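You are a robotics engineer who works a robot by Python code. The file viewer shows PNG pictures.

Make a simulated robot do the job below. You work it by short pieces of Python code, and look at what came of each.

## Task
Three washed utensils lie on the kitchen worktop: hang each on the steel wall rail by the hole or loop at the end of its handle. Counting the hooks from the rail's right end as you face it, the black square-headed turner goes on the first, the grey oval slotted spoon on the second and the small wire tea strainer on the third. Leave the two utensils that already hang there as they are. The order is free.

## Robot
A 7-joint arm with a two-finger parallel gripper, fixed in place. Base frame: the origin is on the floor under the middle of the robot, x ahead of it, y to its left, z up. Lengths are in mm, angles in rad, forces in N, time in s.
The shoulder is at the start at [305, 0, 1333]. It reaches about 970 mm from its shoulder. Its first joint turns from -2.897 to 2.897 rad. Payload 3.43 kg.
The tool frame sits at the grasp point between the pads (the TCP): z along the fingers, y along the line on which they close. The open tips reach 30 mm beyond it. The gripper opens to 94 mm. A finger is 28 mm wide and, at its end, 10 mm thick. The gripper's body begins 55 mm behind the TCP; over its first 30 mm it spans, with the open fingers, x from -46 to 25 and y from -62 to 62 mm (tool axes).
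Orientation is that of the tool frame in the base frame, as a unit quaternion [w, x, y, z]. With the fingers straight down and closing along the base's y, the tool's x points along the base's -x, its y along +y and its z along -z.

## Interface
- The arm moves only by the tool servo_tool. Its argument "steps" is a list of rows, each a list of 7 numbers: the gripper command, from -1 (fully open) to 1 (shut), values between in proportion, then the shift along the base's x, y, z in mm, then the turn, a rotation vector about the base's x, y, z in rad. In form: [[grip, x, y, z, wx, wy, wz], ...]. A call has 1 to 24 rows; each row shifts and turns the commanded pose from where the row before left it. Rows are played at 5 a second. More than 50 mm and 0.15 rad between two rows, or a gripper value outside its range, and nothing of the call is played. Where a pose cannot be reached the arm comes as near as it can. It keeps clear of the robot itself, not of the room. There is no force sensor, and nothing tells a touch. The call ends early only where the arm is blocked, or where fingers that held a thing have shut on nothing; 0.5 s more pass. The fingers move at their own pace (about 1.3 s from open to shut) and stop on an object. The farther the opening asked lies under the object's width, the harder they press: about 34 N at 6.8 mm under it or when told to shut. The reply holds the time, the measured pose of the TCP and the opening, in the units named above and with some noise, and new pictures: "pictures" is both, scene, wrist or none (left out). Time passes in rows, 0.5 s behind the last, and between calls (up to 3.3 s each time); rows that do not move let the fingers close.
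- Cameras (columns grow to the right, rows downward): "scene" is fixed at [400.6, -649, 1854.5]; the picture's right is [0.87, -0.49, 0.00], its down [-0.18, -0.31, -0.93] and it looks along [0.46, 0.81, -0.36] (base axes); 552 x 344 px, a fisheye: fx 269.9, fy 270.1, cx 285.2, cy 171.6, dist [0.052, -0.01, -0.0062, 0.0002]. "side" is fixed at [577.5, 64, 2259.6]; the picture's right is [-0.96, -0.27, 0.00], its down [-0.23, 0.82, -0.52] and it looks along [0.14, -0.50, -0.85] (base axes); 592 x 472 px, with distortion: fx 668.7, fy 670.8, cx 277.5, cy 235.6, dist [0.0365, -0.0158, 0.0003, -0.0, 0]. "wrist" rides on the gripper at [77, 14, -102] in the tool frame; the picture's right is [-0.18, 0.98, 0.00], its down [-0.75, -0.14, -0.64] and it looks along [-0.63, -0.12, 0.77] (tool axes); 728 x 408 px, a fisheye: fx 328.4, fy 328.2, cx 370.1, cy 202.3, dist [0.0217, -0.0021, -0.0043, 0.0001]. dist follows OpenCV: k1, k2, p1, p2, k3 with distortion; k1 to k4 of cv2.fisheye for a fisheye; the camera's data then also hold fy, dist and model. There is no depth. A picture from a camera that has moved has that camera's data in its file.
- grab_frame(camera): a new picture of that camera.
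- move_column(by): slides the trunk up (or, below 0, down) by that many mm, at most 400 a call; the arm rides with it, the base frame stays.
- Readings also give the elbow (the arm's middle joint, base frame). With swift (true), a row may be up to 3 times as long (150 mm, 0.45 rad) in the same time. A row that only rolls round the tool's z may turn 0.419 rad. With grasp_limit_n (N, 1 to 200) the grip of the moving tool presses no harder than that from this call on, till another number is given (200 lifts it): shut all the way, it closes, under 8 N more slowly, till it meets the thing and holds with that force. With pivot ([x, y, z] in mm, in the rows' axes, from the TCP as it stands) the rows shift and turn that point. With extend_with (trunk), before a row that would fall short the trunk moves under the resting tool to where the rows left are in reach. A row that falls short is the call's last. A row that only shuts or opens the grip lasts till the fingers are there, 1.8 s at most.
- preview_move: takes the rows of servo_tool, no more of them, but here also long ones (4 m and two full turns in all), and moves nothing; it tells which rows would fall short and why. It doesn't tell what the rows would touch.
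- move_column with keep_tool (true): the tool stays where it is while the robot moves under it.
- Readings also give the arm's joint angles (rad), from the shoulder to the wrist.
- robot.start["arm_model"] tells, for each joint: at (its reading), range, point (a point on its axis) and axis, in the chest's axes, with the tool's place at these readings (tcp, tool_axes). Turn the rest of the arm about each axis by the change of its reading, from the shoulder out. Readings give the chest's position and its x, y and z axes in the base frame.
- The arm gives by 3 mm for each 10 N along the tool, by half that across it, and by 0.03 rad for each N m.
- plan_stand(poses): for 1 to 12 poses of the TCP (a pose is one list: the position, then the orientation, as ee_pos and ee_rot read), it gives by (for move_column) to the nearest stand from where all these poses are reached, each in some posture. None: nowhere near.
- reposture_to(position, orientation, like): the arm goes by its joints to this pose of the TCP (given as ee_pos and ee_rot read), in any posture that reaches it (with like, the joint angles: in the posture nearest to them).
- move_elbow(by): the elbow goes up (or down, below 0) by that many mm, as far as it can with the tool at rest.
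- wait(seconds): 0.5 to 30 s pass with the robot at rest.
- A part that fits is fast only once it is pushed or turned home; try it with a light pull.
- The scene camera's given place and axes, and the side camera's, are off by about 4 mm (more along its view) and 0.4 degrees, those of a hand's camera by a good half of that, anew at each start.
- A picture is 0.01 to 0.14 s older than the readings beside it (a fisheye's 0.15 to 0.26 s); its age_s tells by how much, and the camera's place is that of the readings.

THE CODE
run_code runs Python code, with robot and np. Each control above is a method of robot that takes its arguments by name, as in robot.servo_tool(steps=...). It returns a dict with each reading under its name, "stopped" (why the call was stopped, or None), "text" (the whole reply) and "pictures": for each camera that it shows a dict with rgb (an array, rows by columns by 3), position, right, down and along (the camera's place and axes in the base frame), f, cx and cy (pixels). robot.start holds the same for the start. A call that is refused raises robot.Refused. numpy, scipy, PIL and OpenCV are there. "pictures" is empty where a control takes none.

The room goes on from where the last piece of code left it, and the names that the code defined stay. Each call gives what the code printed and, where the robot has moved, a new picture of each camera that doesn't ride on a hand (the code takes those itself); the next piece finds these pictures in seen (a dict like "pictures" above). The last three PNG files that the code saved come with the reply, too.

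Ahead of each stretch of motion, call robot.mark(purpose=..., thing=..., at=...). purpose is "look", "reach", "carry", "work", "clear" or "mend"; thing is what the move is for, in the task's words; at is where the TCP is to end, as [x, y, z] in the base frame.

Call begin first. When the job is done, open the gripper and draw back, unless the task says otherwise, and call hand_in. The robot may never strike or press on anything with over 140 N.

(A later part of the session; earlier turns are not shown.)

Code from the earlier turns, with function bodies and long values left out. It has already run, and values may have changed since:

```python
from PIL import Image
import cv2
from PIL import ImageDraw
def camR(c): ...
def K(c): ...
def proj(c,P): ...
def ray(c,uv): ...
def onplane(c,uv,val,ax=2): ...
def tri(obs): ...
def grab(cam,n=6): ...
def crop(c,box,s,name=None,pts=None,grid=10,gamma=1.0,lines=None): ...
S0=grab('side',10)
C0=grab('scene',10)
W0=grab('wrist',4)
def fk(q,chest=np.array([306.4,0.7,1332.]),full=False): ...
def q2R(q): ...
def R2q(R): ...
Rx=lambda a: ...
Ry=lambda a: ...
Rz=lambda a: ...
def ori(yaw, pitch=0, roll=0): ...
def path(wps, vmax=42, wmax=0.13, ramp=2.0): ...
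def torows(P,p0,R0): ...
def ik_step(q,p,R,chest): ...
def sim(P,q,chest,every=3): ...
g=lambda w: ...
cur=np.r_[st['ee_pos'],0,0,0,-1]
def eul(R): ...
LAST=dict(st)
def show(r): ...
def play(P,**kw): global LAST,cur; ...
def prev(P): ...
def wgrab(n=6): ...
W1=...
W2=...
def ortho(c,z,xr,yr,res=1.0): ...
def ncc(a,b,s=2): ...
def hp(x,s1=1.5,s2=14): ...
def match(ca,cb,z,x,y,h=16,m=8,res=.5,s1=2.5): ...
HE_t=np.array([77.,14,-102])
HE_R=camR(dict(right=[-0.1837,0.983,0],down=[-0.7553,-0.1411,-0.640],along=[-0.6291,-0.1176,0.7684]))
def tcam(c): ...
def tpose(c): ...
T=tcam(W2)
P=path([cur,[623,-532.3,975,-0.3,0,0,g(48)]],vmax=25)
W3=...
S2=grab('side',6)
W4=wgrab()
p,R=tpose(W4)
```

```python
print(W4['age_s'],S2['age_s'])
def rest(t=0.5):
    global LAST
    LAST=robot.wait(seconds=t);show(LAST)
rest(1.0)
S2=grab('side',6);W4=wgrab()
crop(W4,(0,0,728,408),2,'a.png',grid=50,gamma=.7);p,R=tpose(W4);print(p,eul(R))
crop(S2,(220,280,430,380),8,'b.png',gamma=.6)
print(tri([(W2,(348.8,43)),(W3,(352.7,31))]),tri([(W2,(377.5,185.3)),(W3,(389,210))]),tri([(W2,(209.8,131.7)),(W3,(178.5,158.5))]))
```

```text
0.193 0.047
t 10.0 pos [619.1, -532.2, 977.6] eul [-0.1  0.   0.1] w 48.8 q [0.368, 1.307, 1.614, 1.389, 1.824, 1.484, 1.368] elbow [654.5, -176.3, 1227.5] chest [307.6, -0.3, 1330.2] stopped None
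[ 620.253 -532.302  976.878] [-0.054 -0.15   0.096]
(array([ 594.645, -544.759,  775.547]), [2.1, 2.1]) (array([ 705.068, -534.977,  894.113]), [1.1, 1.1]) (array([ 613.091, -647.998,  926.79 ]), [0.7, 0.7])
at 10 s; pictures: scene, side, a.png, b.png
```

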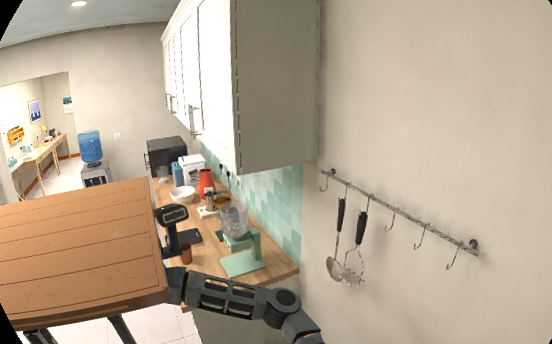

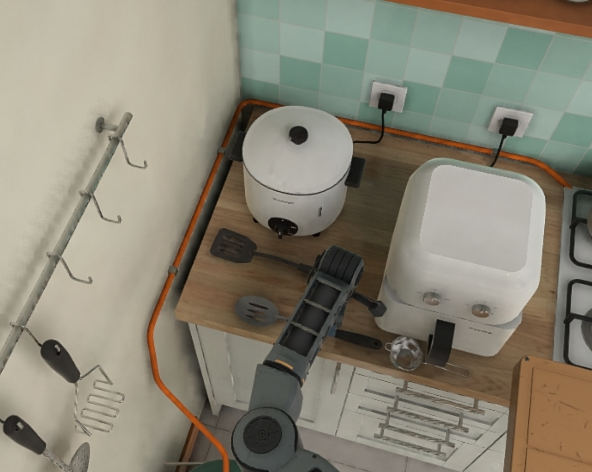

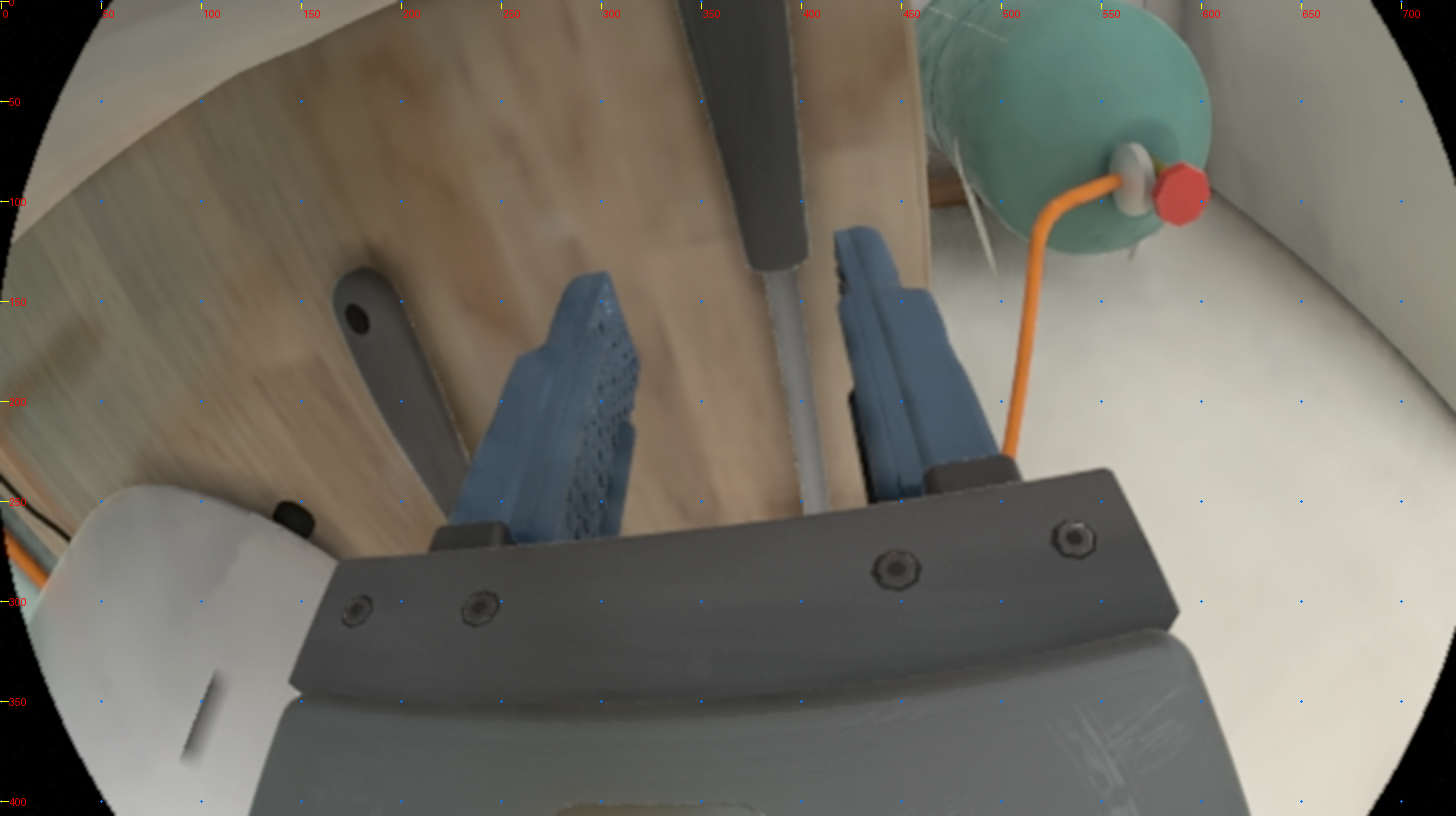

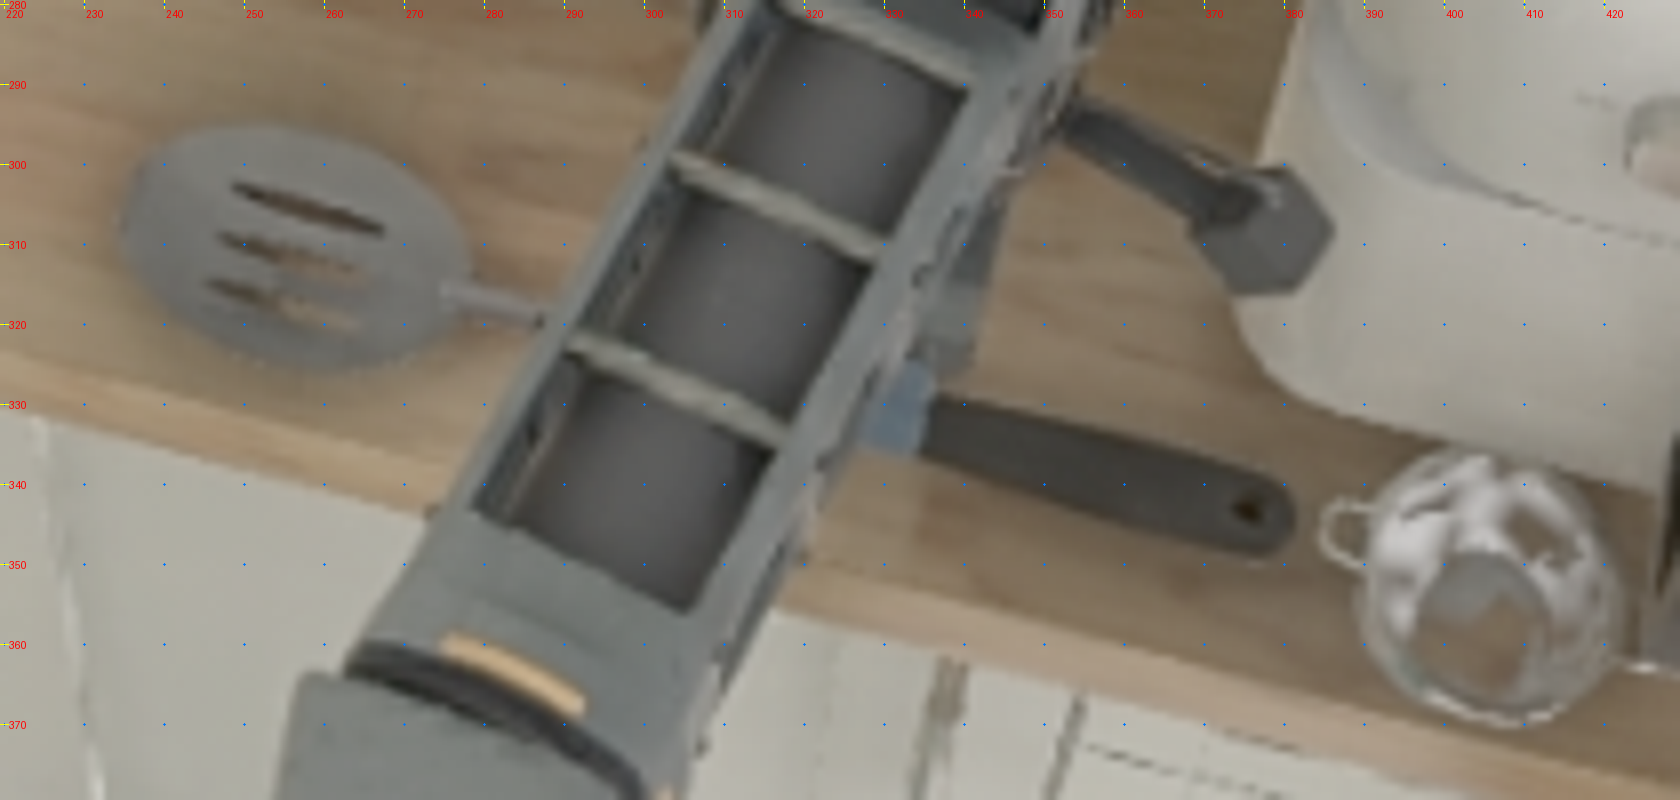

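```python
HE_d=np.array([0,3.0,0])
def fix(c):
    d=dict(c);p,R=tpose(c);d['position']=c['position']+R@HE_d;d['tp']=p;d['tR']=R;return d
F4=fix(W4);F1=fix(W1);F2=fix(W2)
print('hole side old/new',onplane(S0,(349.3,331.2),922),onplane(S2,(375.5,343),922))
print('head',onplane(S0,(232,300),915),onplane(S2,(257.5,310.5),915))
print([onplane(F4,uv,z).round(1) for uv,z in [((389,134),925),((339.5,2),917),((393,2),917),((356,60),918),((399,55),918),((407,255),922)]])
print('fryer sil',[onplane(F4,uv,920).round(0) for uv in [(198,1),(165,22),(120,36),(60,80),(5,122)]])
print('fryer sil',[onplane(F2,uv,920).round(0) for uv in [(240,1),(185,25),(100,68),(5,130)]])
TT=tcam(W4);TT['position']=HE_t+HE_d
print('body',[onplane(TT,uv,25,0).round(0) for uv in [(170,280),(555,234),(145,341),(589,305),(125,405),(625,405)]])
for y in (-555,-550,-545,-540,-535):
    print(y,[onplane(S0,uv,y,1).round(0) for uv in [(436.5,318.8),(454.5,323),(429,333.5),(460,350),(430,310.4)]],[onplane(F1,uv,y,1).round(0) for uv in [(225.3,68),(221,33),(257.7,78),(270,85),(213,60)]])
```

```text
hole side old/new [ 580.494 -530.131  922.   ] [ 521.084 -518.596  922.   ]
head [ 847.492 -536.93   915.   ] [ 785.703 -527.464  915.   ]
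[array([ 625.2, -520.4,  925. ]), array([ 554.7, -531.6,  917. ]), array([ 559.4, -507.4,  917. ]), array([ 584.6, -529.9,  918. ]), array([ 585.8, -508.8,  918. ]), array([ 726.2, -522.1,  922. ])]
fryer sil [array([ 533., -598.,  920.]), array([ 536., -620.,  920.]), array([ 531., -652.,  920.]), array([ 534., -719.,  920.]), array([ 531., -822.,  920.])]
fryer sil [array([ 531., -592.,  920.]), array([ 532., -637.,  920.]), array([ 532., -731.,  920.]), array([ 525., -942.,  920.])]
body [array([ 25., -46., -58.]), array([ 25.,  48., -58.]), array([ 25., -45., -77.]), array([ 25.,  47., -76.]), array([ 25., -45., -93.]), array([ 25.,  47., -96.])]
-555 [array([ 418., -555., 1029.]), array([ 383., -555., 1030.]), array([ 419., -555.,  955.]), array([ 345., -555.,  913.]), array([ 437., -555., 1058.])] [array([ 409., -555., 1036.]), array([ 371., -555., 1036.]), array([ 409., -555.,  956.]), array([ 413., -555.,  918.]), array([ 405., -555., 1058.])]
-550 [array([ 419., -550., 1039.]), array([ 384., -550., 1040.]), array([ 420., -550.,  965.]), array([ 347., -550.,  924.]), array([ 438., -550., 1068.])] [array([ 413., -550., 1045.]), array([ 376., -550., 1046.]), array([ 412., -550.,  968.]), array([ 416., -550.,  931.]), array([ 408., -550., 1067.])]
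-545 [array([ 421., -545., 1049.]), array([ 386., -545., 1050.]), array([ 421., -545.,  976.]), array([ 348., -545.,  935.]), array([ 439., -545., 1077.])] [array([ 416., -545., 1055.]), array([ 380., -545., 1055.]), array([ 415., -545.,  980.]), array([ 419., -545.,  944.]), array([ 412., -545., 1076.])]
-540 [array([ 422., -540., 1059.]), array([ 387., -540., 1060.]), array([ 423., -540.,  986.]), array([ 350., -540.,  946.]), array([ 440., -540., 1087.])] [array([ 419., -540., 1064.]), array([ 384., -540., 1064.]), array([ 418., -540.,  992.]), array([ 422., -540.,  958.]), array([ 415., -540., 1085.])]
-535 [array([ 423., -535., 1069.]), array([ 389., -535., 1070.]), array([ 424., -535.,  997.]), array([ 352., -535.,  956.]), array([ 441., -535., 1097.])] [array([ 422., -535., 1074.]), array([ 388., -535., 1074.]), array([ 421., -535., 1004.]), array([ 425., -535.,  971.]), array([ 418., -535., 1093.])]
at 10 s; pictures: none, as the robot has not moved
```

```python
def sync():
    global cur
    cur[:3]=LAST['ee_pos']
sync()
P=path([cur,[585,-521,972,-0.8,7,0,g(48)],[567,-519.2,958,-1,10,0,g(48)],[565,-519.2,943.5,-1,10,0,g(48)]],vmax=20)
if prev(P):
    robot.mark(purpose='reach',thing='grey oval slotted spoon',at=[565,-519,943])
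    r=play(np.vstack([P,P[-1:]]))
    W5=fix(wgrab());crop(W5,(0,0,728,408),2,'a.png',grid=50,gamma=.7);print(W5['tp'],eul(W5['tR']))
    crop(W5,(280,10,450,230),6,'b.png',gamma=.5)
```

```text
6 every row is in reach
t 11.6 pos [567.4, -518.4, 941.3] eul [-0.9 10.   0. ] w 48.8 q [0.346, 1.215, 1.613, 1.433, 1.747, 1.449, 1.375] elbow [645.2, -166.1, 1193.1] chest [307.6, -0.2, 1330.2] stopped None
err [ 2.4  0.8 -2.2] [ 0.03 -0.02  0.08]
[ 567.576 -518.262  941.929] [-1.035  9.939  0.049]
at 12 s; pictures: scene, side, a.png, b.png
```

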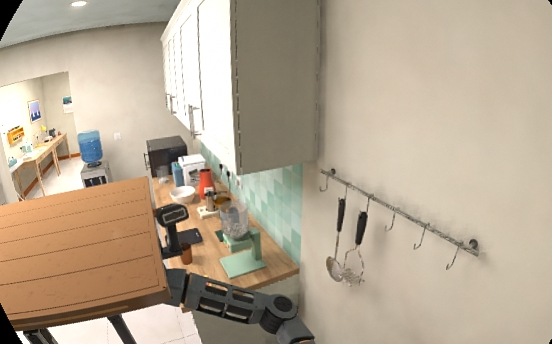

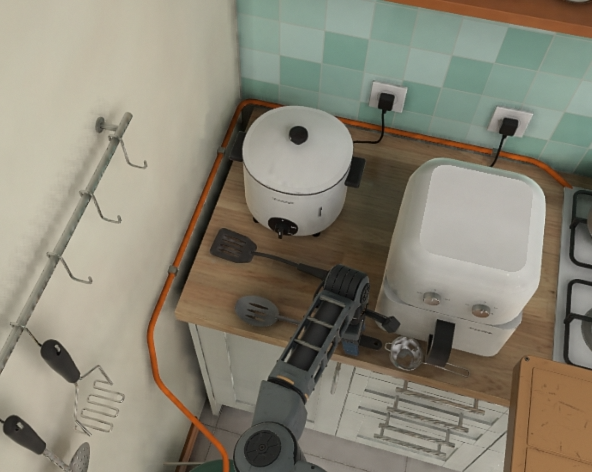

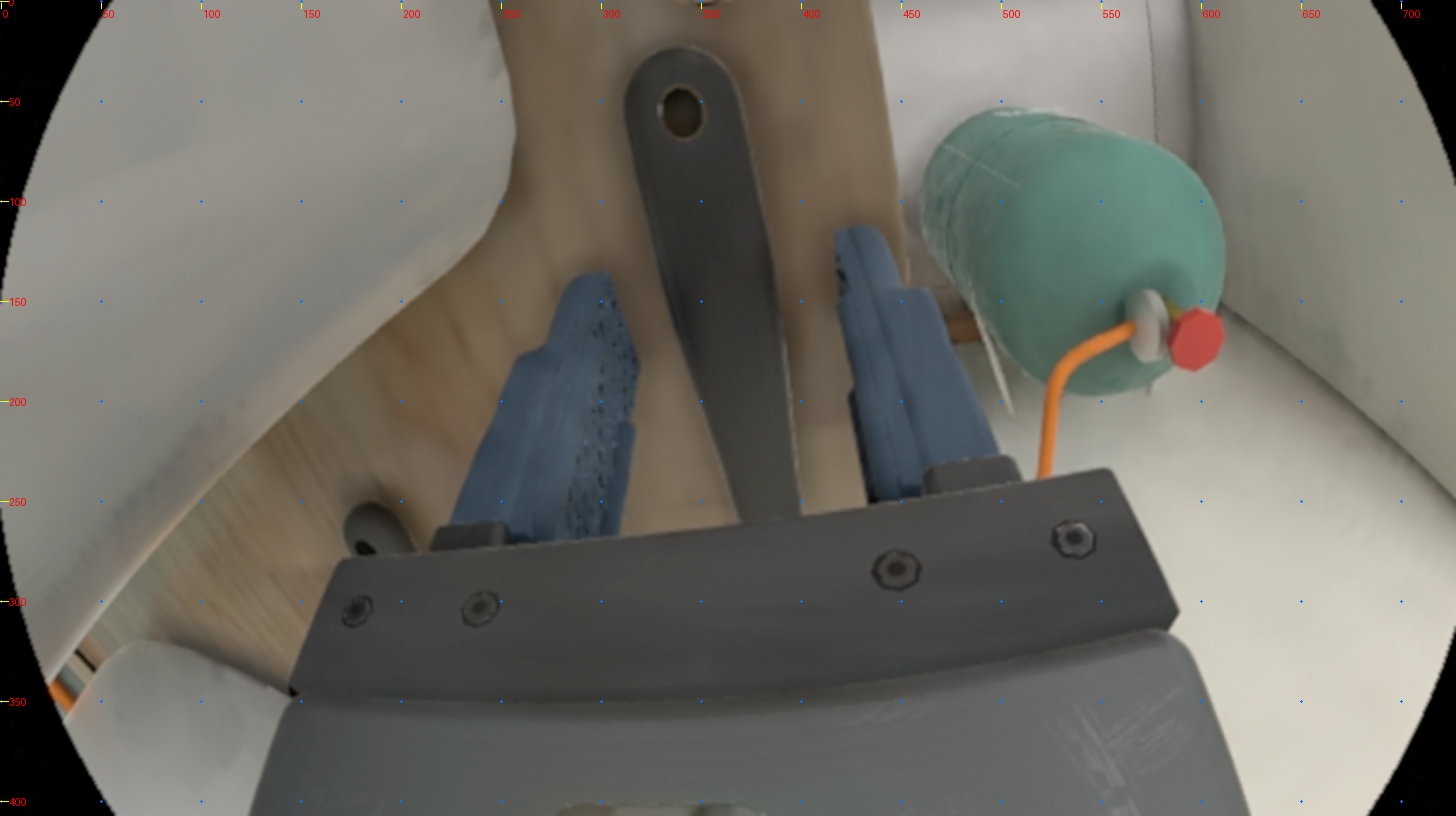

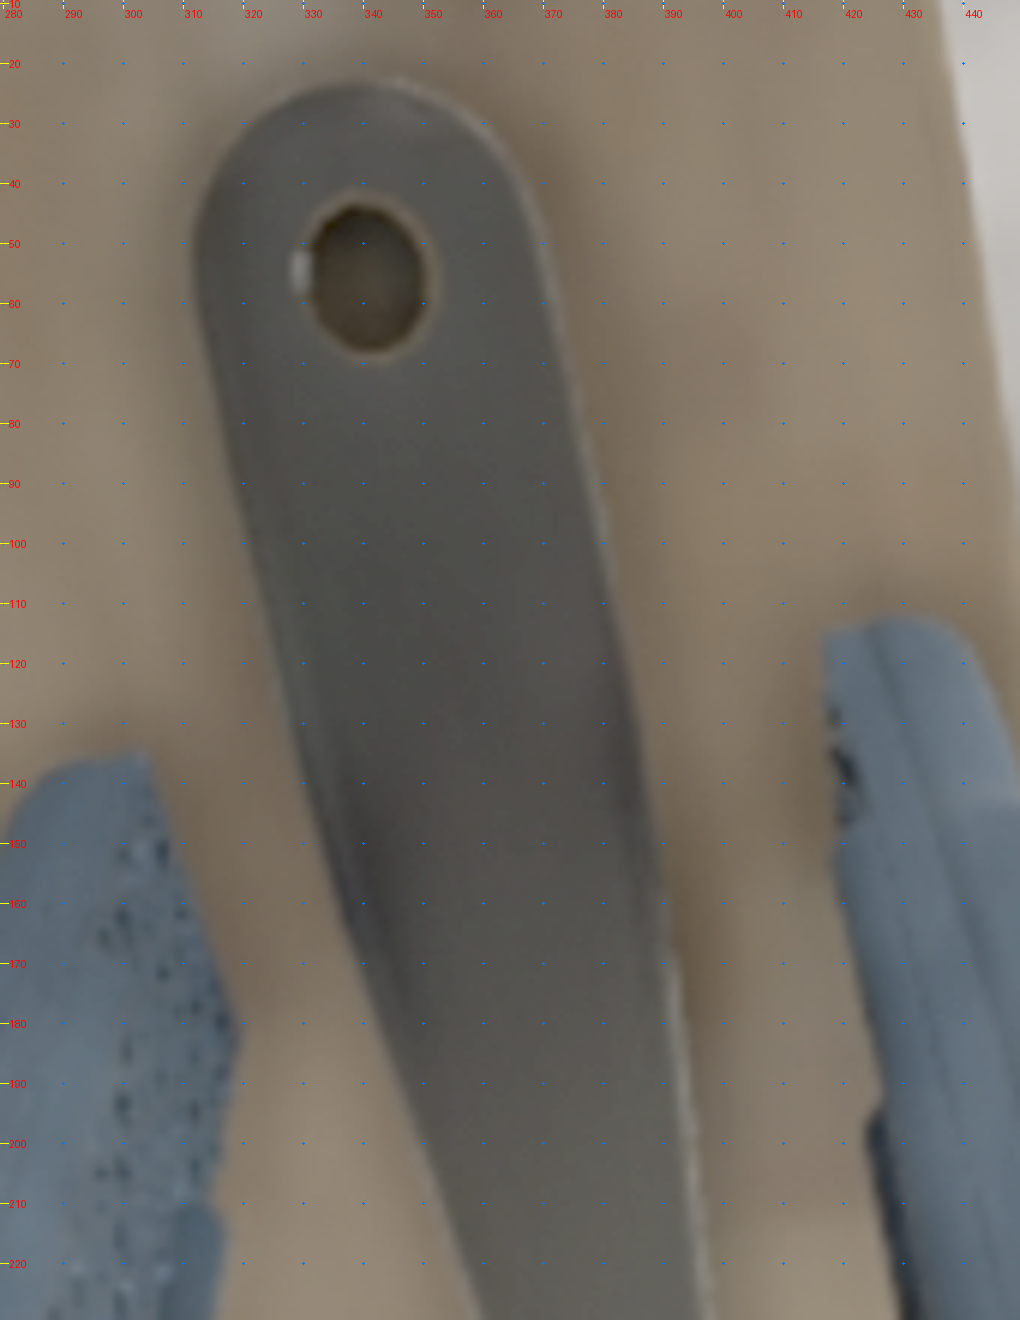

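```python
cur[:3]+=np.array([3.9,-0.1,-2.6])
a=cur.copy();a[2]+=1.0;a[6]=-0.0
b=a.copy();b[6]=1
r=play(np.array([b,b,b]))
W6=fix(wgrab());print(W6['tp'],eul(W6['tR']))
crop(W6,(280,10,450,230),6,'b.png',gamma=.5)
print(onplane(W5,(340.3,55.8),922))
```

```text
t 12.7 pos [566.2, -518.5, 943.4] eul [-1.  10.2  0.1] w 24.0 q [0.346, 1.218, 1.611, 1.435, 1.744, 1.452, 1.375] elbow [645.6, -166.4, 1187.2] chest [307.6, -0.2, 1330.2] stopped None
err [-2.7  0.8  1.5] [ 0.14  0.21 -0.05]
[ 567.575 -518.523  942.921] [-1.024 10.042  0.063]
[ 516.78  -517.999  922.   ]
at 13 s; pictures: scene, side, b.png
```

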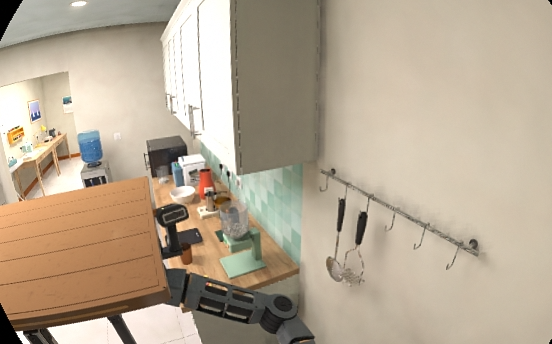

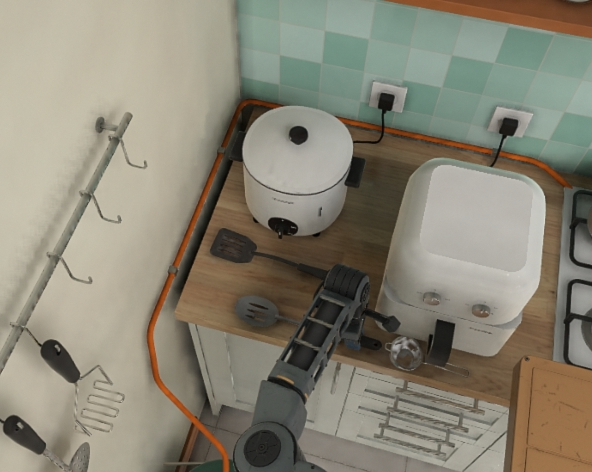

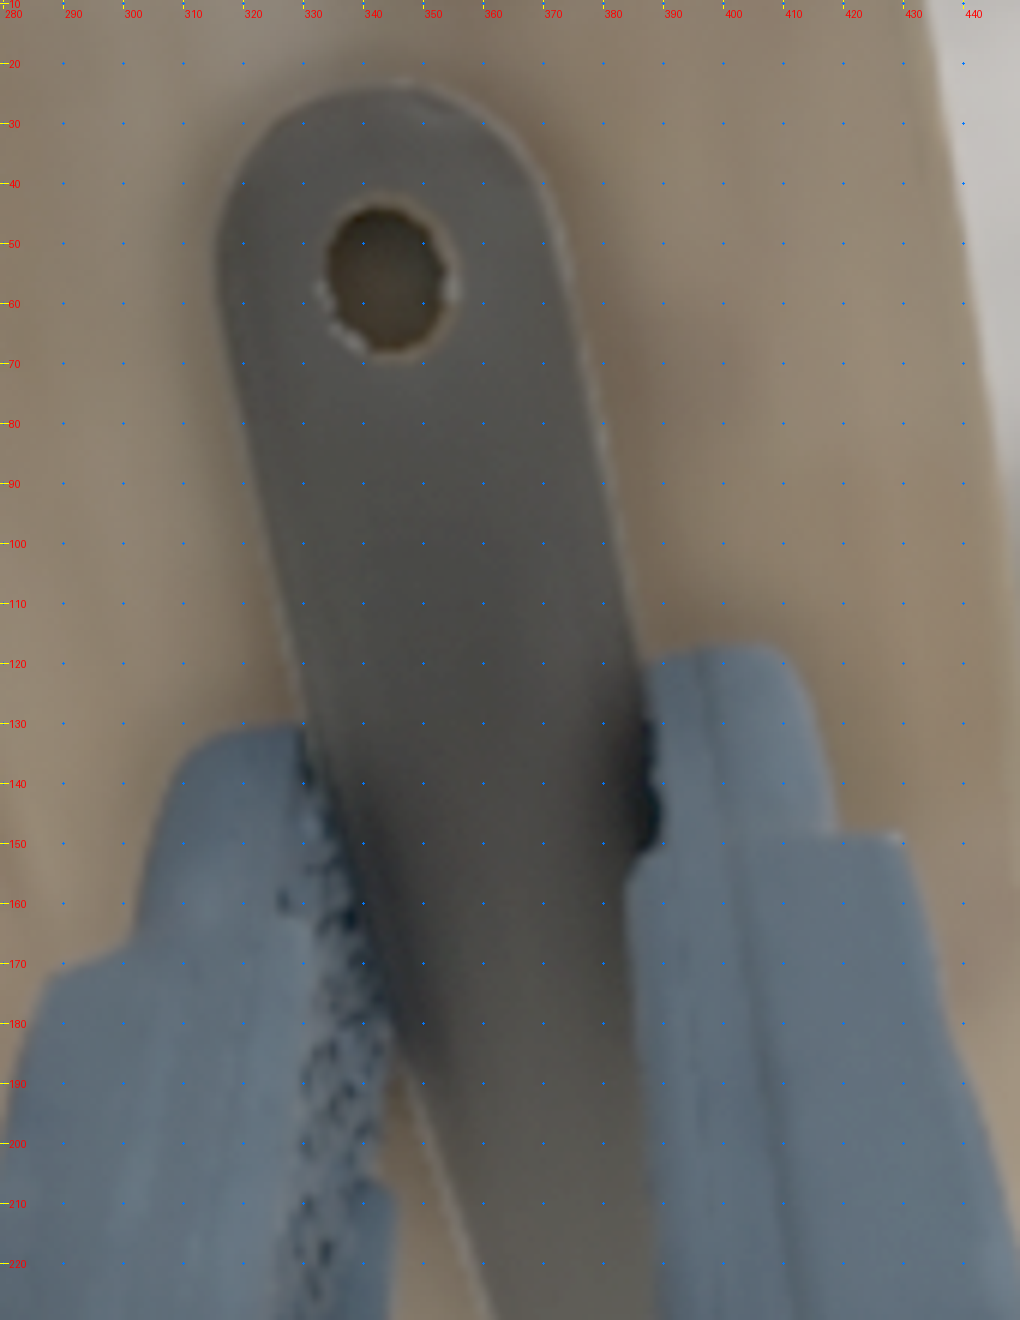

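```python
def strip(c,y,box=(912,980,1435,1525),res=.125,gam=1.3):
    xs=np.arange(box[0],box[1],res);zs=np.arange(box[3],box[2],-res);X,Z=np.meshgrid(xs,zs)
    uv=proj(c,np.c_[X.ravel(),np.full(X.size,y),Z.ravel()]).astype(np.float32)
    im=cv2.remap(c['rgb'],uv[:,0].reshape(X.shape),uv[:,1].reshape(X.shape),cv2.INTER_CUBIC)
    im=Image.fromarray((255*(im/255.)**gam).astype(np.uint8));d=ImageDraw.Draw(im)
    for x in range(int(np.ceil(box[0]/10))*10,box[1],10):
        d.text(((x-box[0])/res,0),str(x),fill=(255,0,0))
        for z in range(int(np.ceil(box[2]/10))*10,box[3],10):
            a,b=(x-box[0])/res,(box[3]-z)/res;d.ellipse([a-1,b-1,a+1,b+1],fill=(0,0,255));d.text((0,b),str(z),fill=(255,0,0))
    return np.array(im)
Image.fromarray(np.vstack([np.hstack([strip(S0,y) for y in (-470,-370,-269.5)]),np.hstack([strip(C0,y) for y in (-468,-368,-268.3)])])).save('a.png')
def segd(a0,a1,b0,b1):
    A=np.linspace(a0,a1,25);B=np.linspace(b0,b1,40);return np.linalg.norm(A[:,None]-B[None],axis=2).min()
def clear(P,q,chest,head=(-265,0,-25)):
    q=np.array(q,float);chest=np.array(chest,float);out=[]
    for d in P:
        R=ori(*d[3:6]);q,e=ik_step(q,d[:3],R,chest);pts=fk(q,chest,True)[2];h=d[:3]+R@np.array(head)
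        out.append(round(min(segd(d[:3],h,pts[1],pts[3]),segd(d[:3],h,pts[3],pts[5]))))
    print(out);return q
Pc=path([cur,[573,-512,990,-1,10,0,1],[630,-455,1100,25,12,0,1],[700,-420,1230,105,20,0,1],[770,-400,1390,165,28,0,1],[835,-405,1510,180,30,0,1]],wmax=.14)
print(len(Pc));clear(Pc,LAST['joint angles'],LAST['chest position']);sim(Pc,LAST['joint angles'],LAST['chest position']);prev(Pc)
```

```text
28
[204, 204, 204, 204, 204, 204, 203, 203, 202, 201, 200, 196, 190, 189, 193, 199, 201, 201, 201, 201, 200, 199, 197, 195, 193, 191, 189, 189]
0 [ 569. -518.  952.   -1.   10.    0.] [0.34 1.23 1.6  1.44 1.74 1.46 1.38] [ 649. -165. 1194.] 0.0
3 [ 600. -482. 1053.    9.   11.    0.] [0.21 1.33 1.51 1.6  1.63 1.57 1.18] [ 681. -120. 1238.] 0.0
6 [ 640. -449. 1118.   33.   13.    0.] [0.08 1.38 1.41 1.69 1.58 1.6  0.81] [ 698.  -70. 1262.] 0.0
9 [ 662. -436. 1159.   57.   15.    0.] [0.01 1.41 1.35 1.74 1.59 1.58 0.42] [ 704.  -42. 1276.] 0.0
12 [ 679. -428. 1190.   80.   17.    0.] [-0.04  1.44  1.31  1.8   1.64  1.55  0.  ] [ 708.  -22. 1289.] 0.0
15 [ 699. -420. 1228.  104.   20.    0.] [-0.07  1.49  1.27  1.84  1.71  1.56 -0.42] [ 710.  -11. 1312.] 0.0
18 [ 721. -411. 1277.  128.   23.    0.] [-0.07  1.58  1.23  1.84  1.77  1.63 -0.83] [ 710.  -10. 1349.] 0.0
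21 [ 746. -402. 1338.  151.   26.    0.] [-0.03  1.7   1.2   1.77  1.81  1.75 -1.18] [ 704.  -24. 1398.] 0.0
24 [ 795. -401. 1437.  172.   29.    0.] [ 0.06  1.88  1.19  1.46  1.82  1.89 -1.32] [ 682.  -61. 1468.] 0.0
27 [ 835. -405. 1510.  180.   30.    0.] [ 0.18  2.    1.22  1.11  1.85  1.92 -1.21] [ 653. -101. 1513.] 0.0
28 every row is in reach
at 13 s; pictures: scene, side, a.png
```

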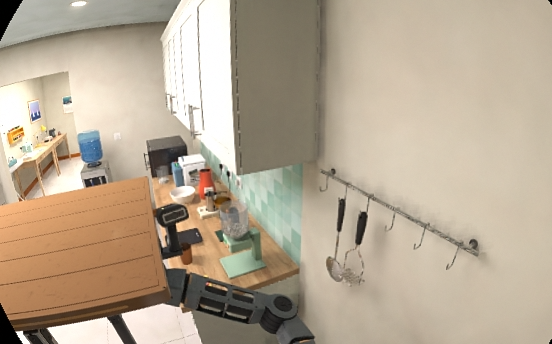

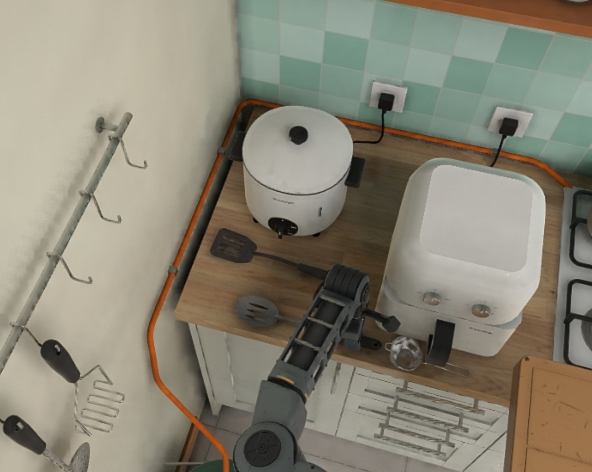

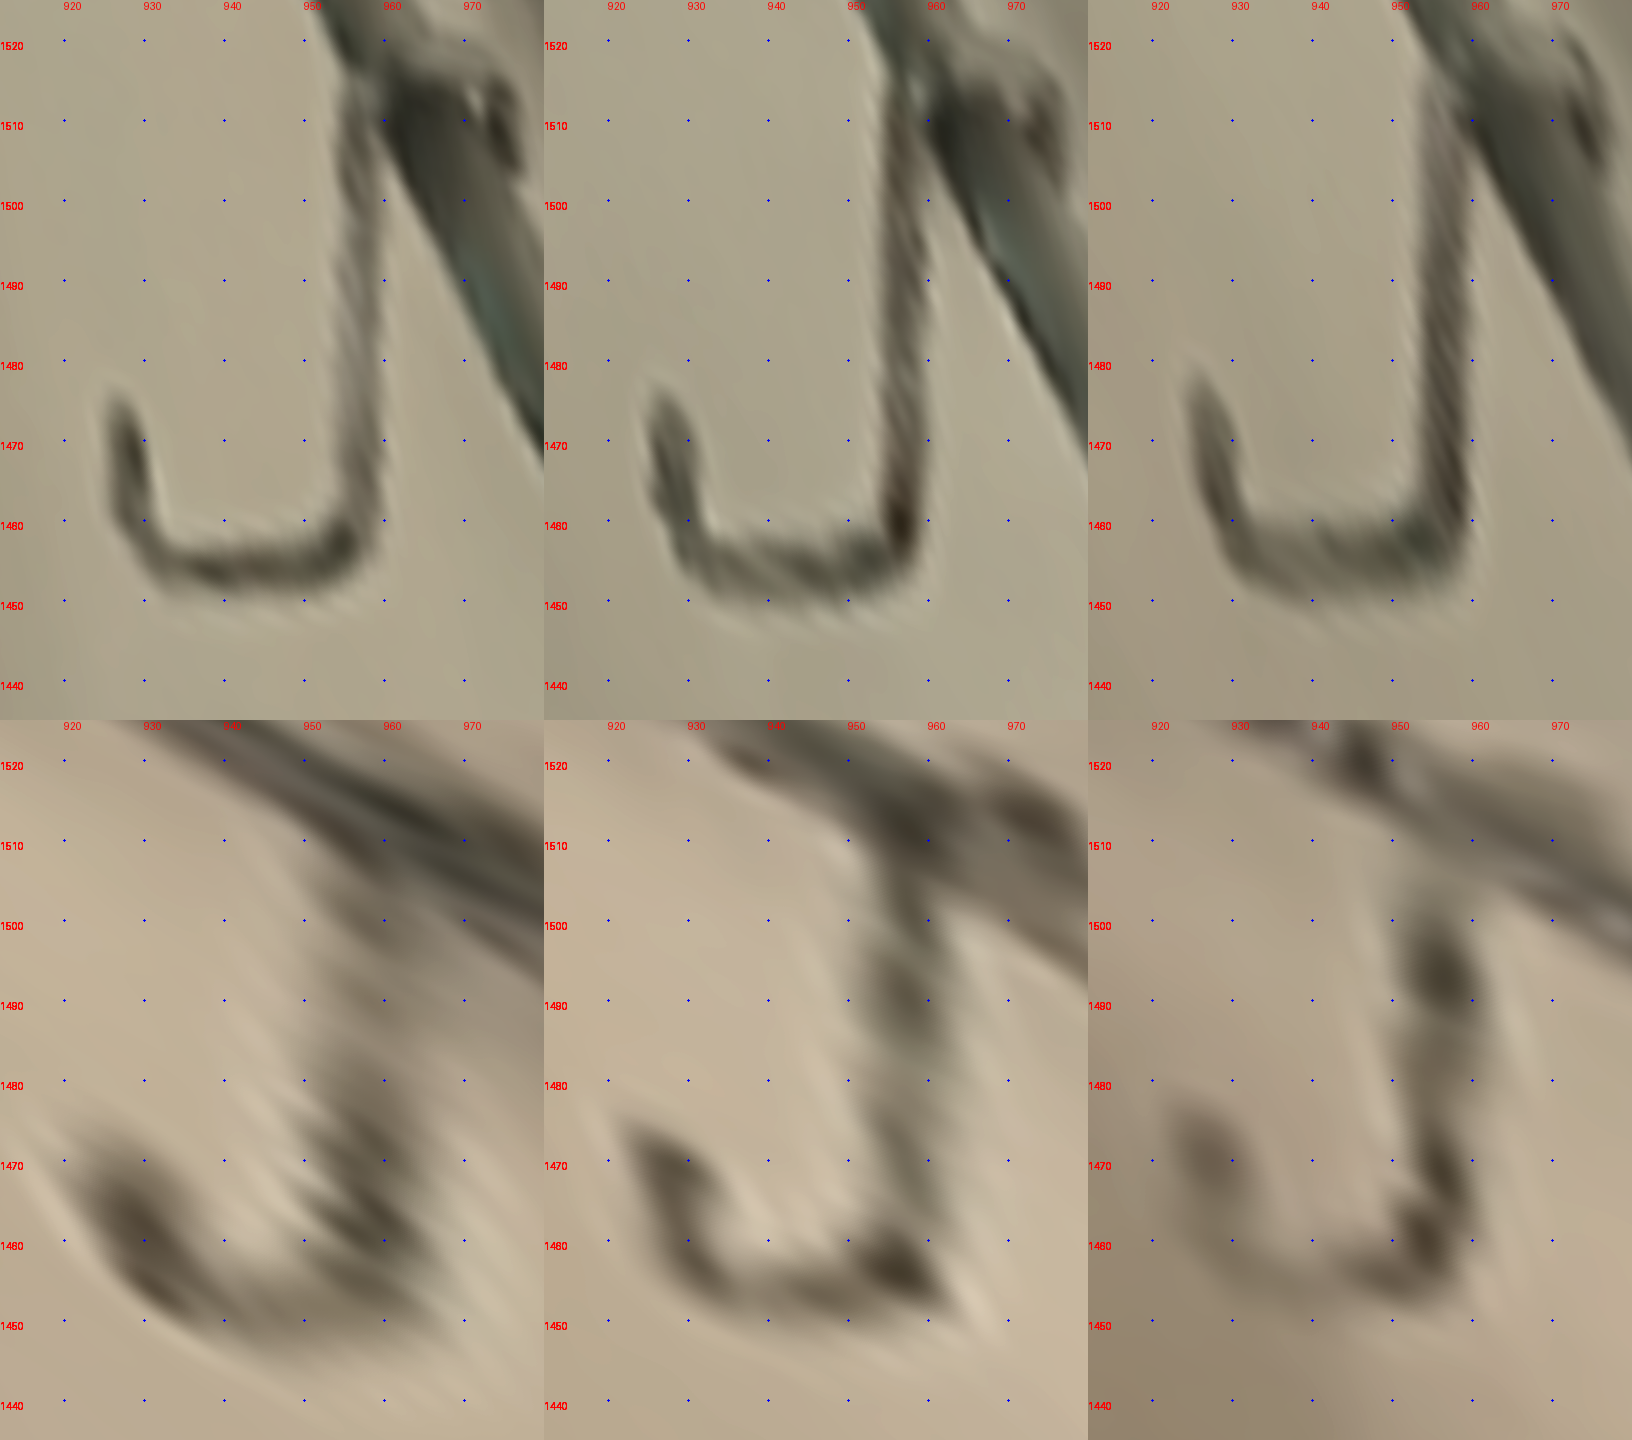

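```python
Pc=path([cur,[573,-512,990,-1,10,0,1],[630,-455,1100,25,12,0,1],[700,-430,1230,105,20,0,1],[775,-422,1400,165,28,0,1],[858,-418,1520,180,30,0,1]],wmax=.14)
robot.mark(purpose='carry',thing='grey oval slotted spoon',at=[905,-369,1405])
P=path([cur,[573,-512,985,-1,10,0,1]],vmax=20)
r=play(P);W7=fix(wgrab())
Image.fromarray(np.hstack([np.array(crop(c,(280,10,450,270),5,gamma=.5)) for c in (W6,W7)])).save('a.png')
```

```text
t 14.1 pos [570.1, -509.8, 987.0] eul [-0.9 10.3  0.3] w 23.8 q [0.314, 1.257, 1.567, 1.503, 1.71, 1.515, 1.346] elbow [659.2, -156.2, 1207.8] chest [307.1, -0.7, 1331.9] stopped None
err [-2.9  2.2  2. ] [0.27 0.32 0.06]
at 14 s; pictures: scene, side, a.png
```

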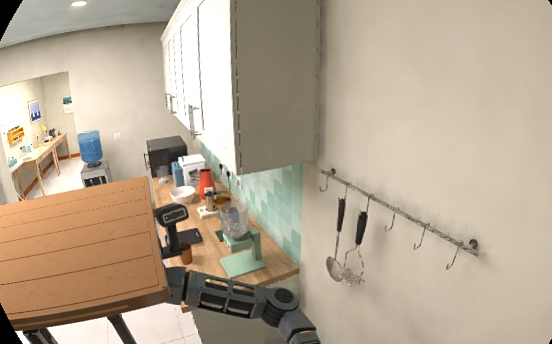

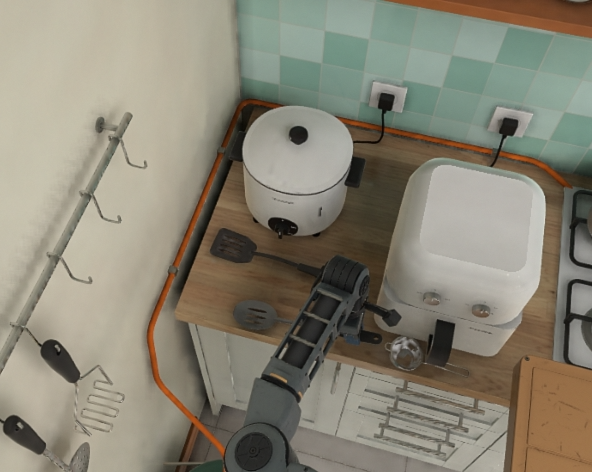

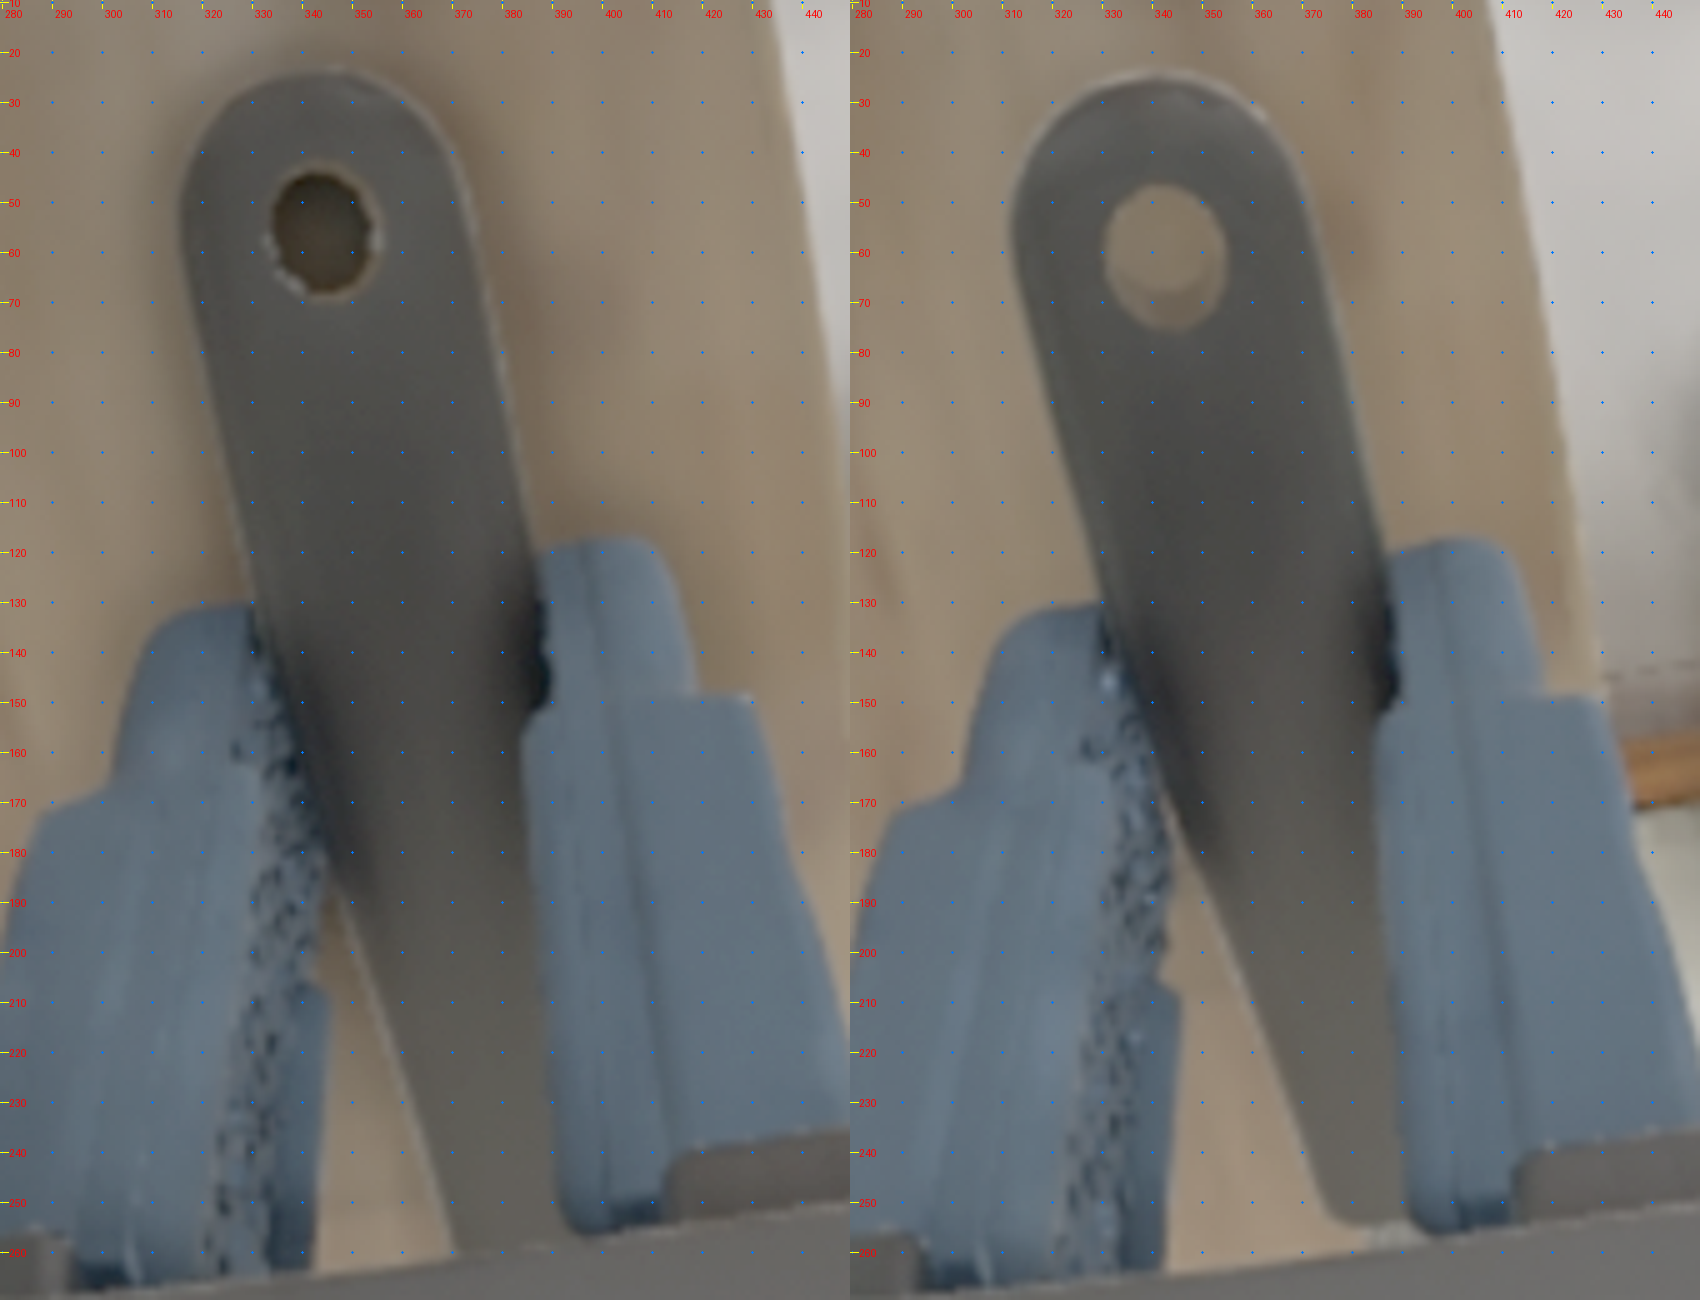

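```python
robot.mark(purpose='mend',thing='grey oval slotted spoon',at=[643,-517,941])
P=path([cur,[570,-517,942,-1,10,0,1]],vmax=16)
b=P[-1].copy();b[6]=g(40)
r=play(np.vstack([P,b,b]));W8=fix(wgrab());S3=grab('side')
crop(W8,(280,0,450,270),5,'a.png',gamma=.5)
print(W8['tp'])
```

```text
t 16.2 pos [567.6, -515.7, 944.4] eul [-0.9 10.1  0.1] w 39.7 q [0.342, 1.213, 1.607, 1.438, 1.751, 1.457, 1.374] elbow [646.2, -164.5, 1190.2] chest [307.1, -0.7, 1331.9] stopped None
err [-2.4  1.3  2.4] [0.15 0.1  0.07]
[ 567.824 -516.241  943.862]
at 16 s; pictures: scene, side, a.png
```

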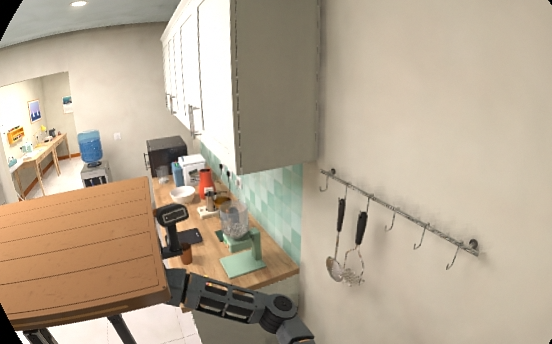

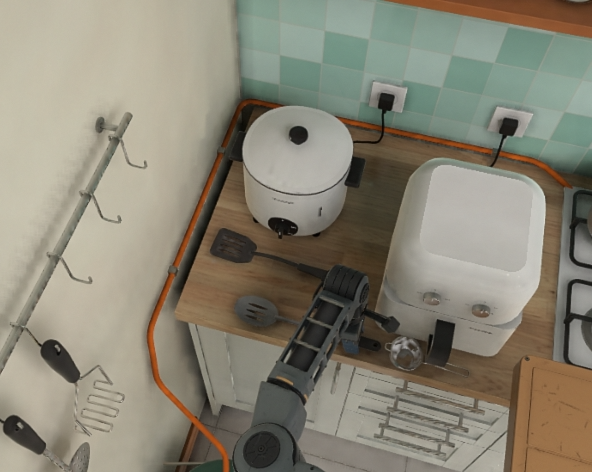

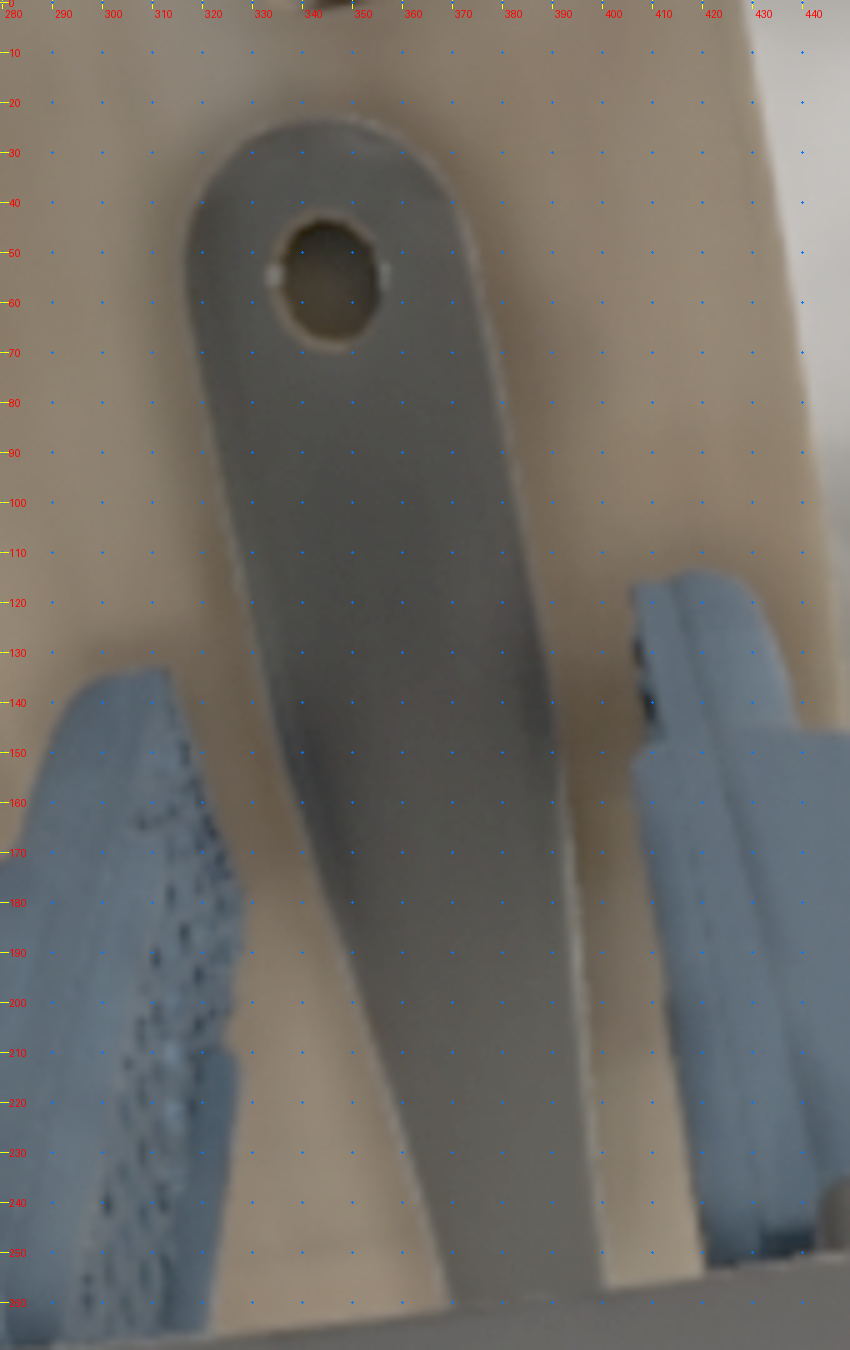

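```python
H8=onplane(W8,(345.2,55.6),922);m8=(onplane(W8,(366,250),919)+onplane(W8,(399.5,245),919))/2
dr=(m8-H8);yaw=np.degrees(np.arctan2(dr[1],dr[0]));print(H8,m8,yaw)
tg=H8+dr/np.hypot(*dr[:2])*130;print(tg)
P=path([cur,[610,(cur[1]+tg[1]-1)/2,947,yaw,9,0,g(40)],[tg[0]+2,tg[1]-0.8,941.3,yaw,8,0,g(34)]],vmax=25)
r=play(np.vstack([P,P[-1:]]));W9=fix(wgrab());print(W9['tp'])
crop(W9,(280,0,450,270),5,'a.png',gamma=.5)
```

```text
[ 517.5  -514.34  922.  ] [ 616.145 -517.237  919.   ] -1.6822248320074538
[ 647.444 -518.156  918.048]
t 17.9 pos [648.1, -517.6, 944.0] eul [-1.6  8.   0. ] w 33.6 q [0.337, 1.251, 1.602, 1.253, 1.728, 1.443, 1.571] elbow [652.3, -160.5, 1206.6] chest [307.2, -0.7, 1331.9] stopped None
err [-1.3  1.4  2.7] [0.   0.03 0.07]
[ 648.923 -517.313  943.162]
at 18 s; pictures: scene, side, a.png
```

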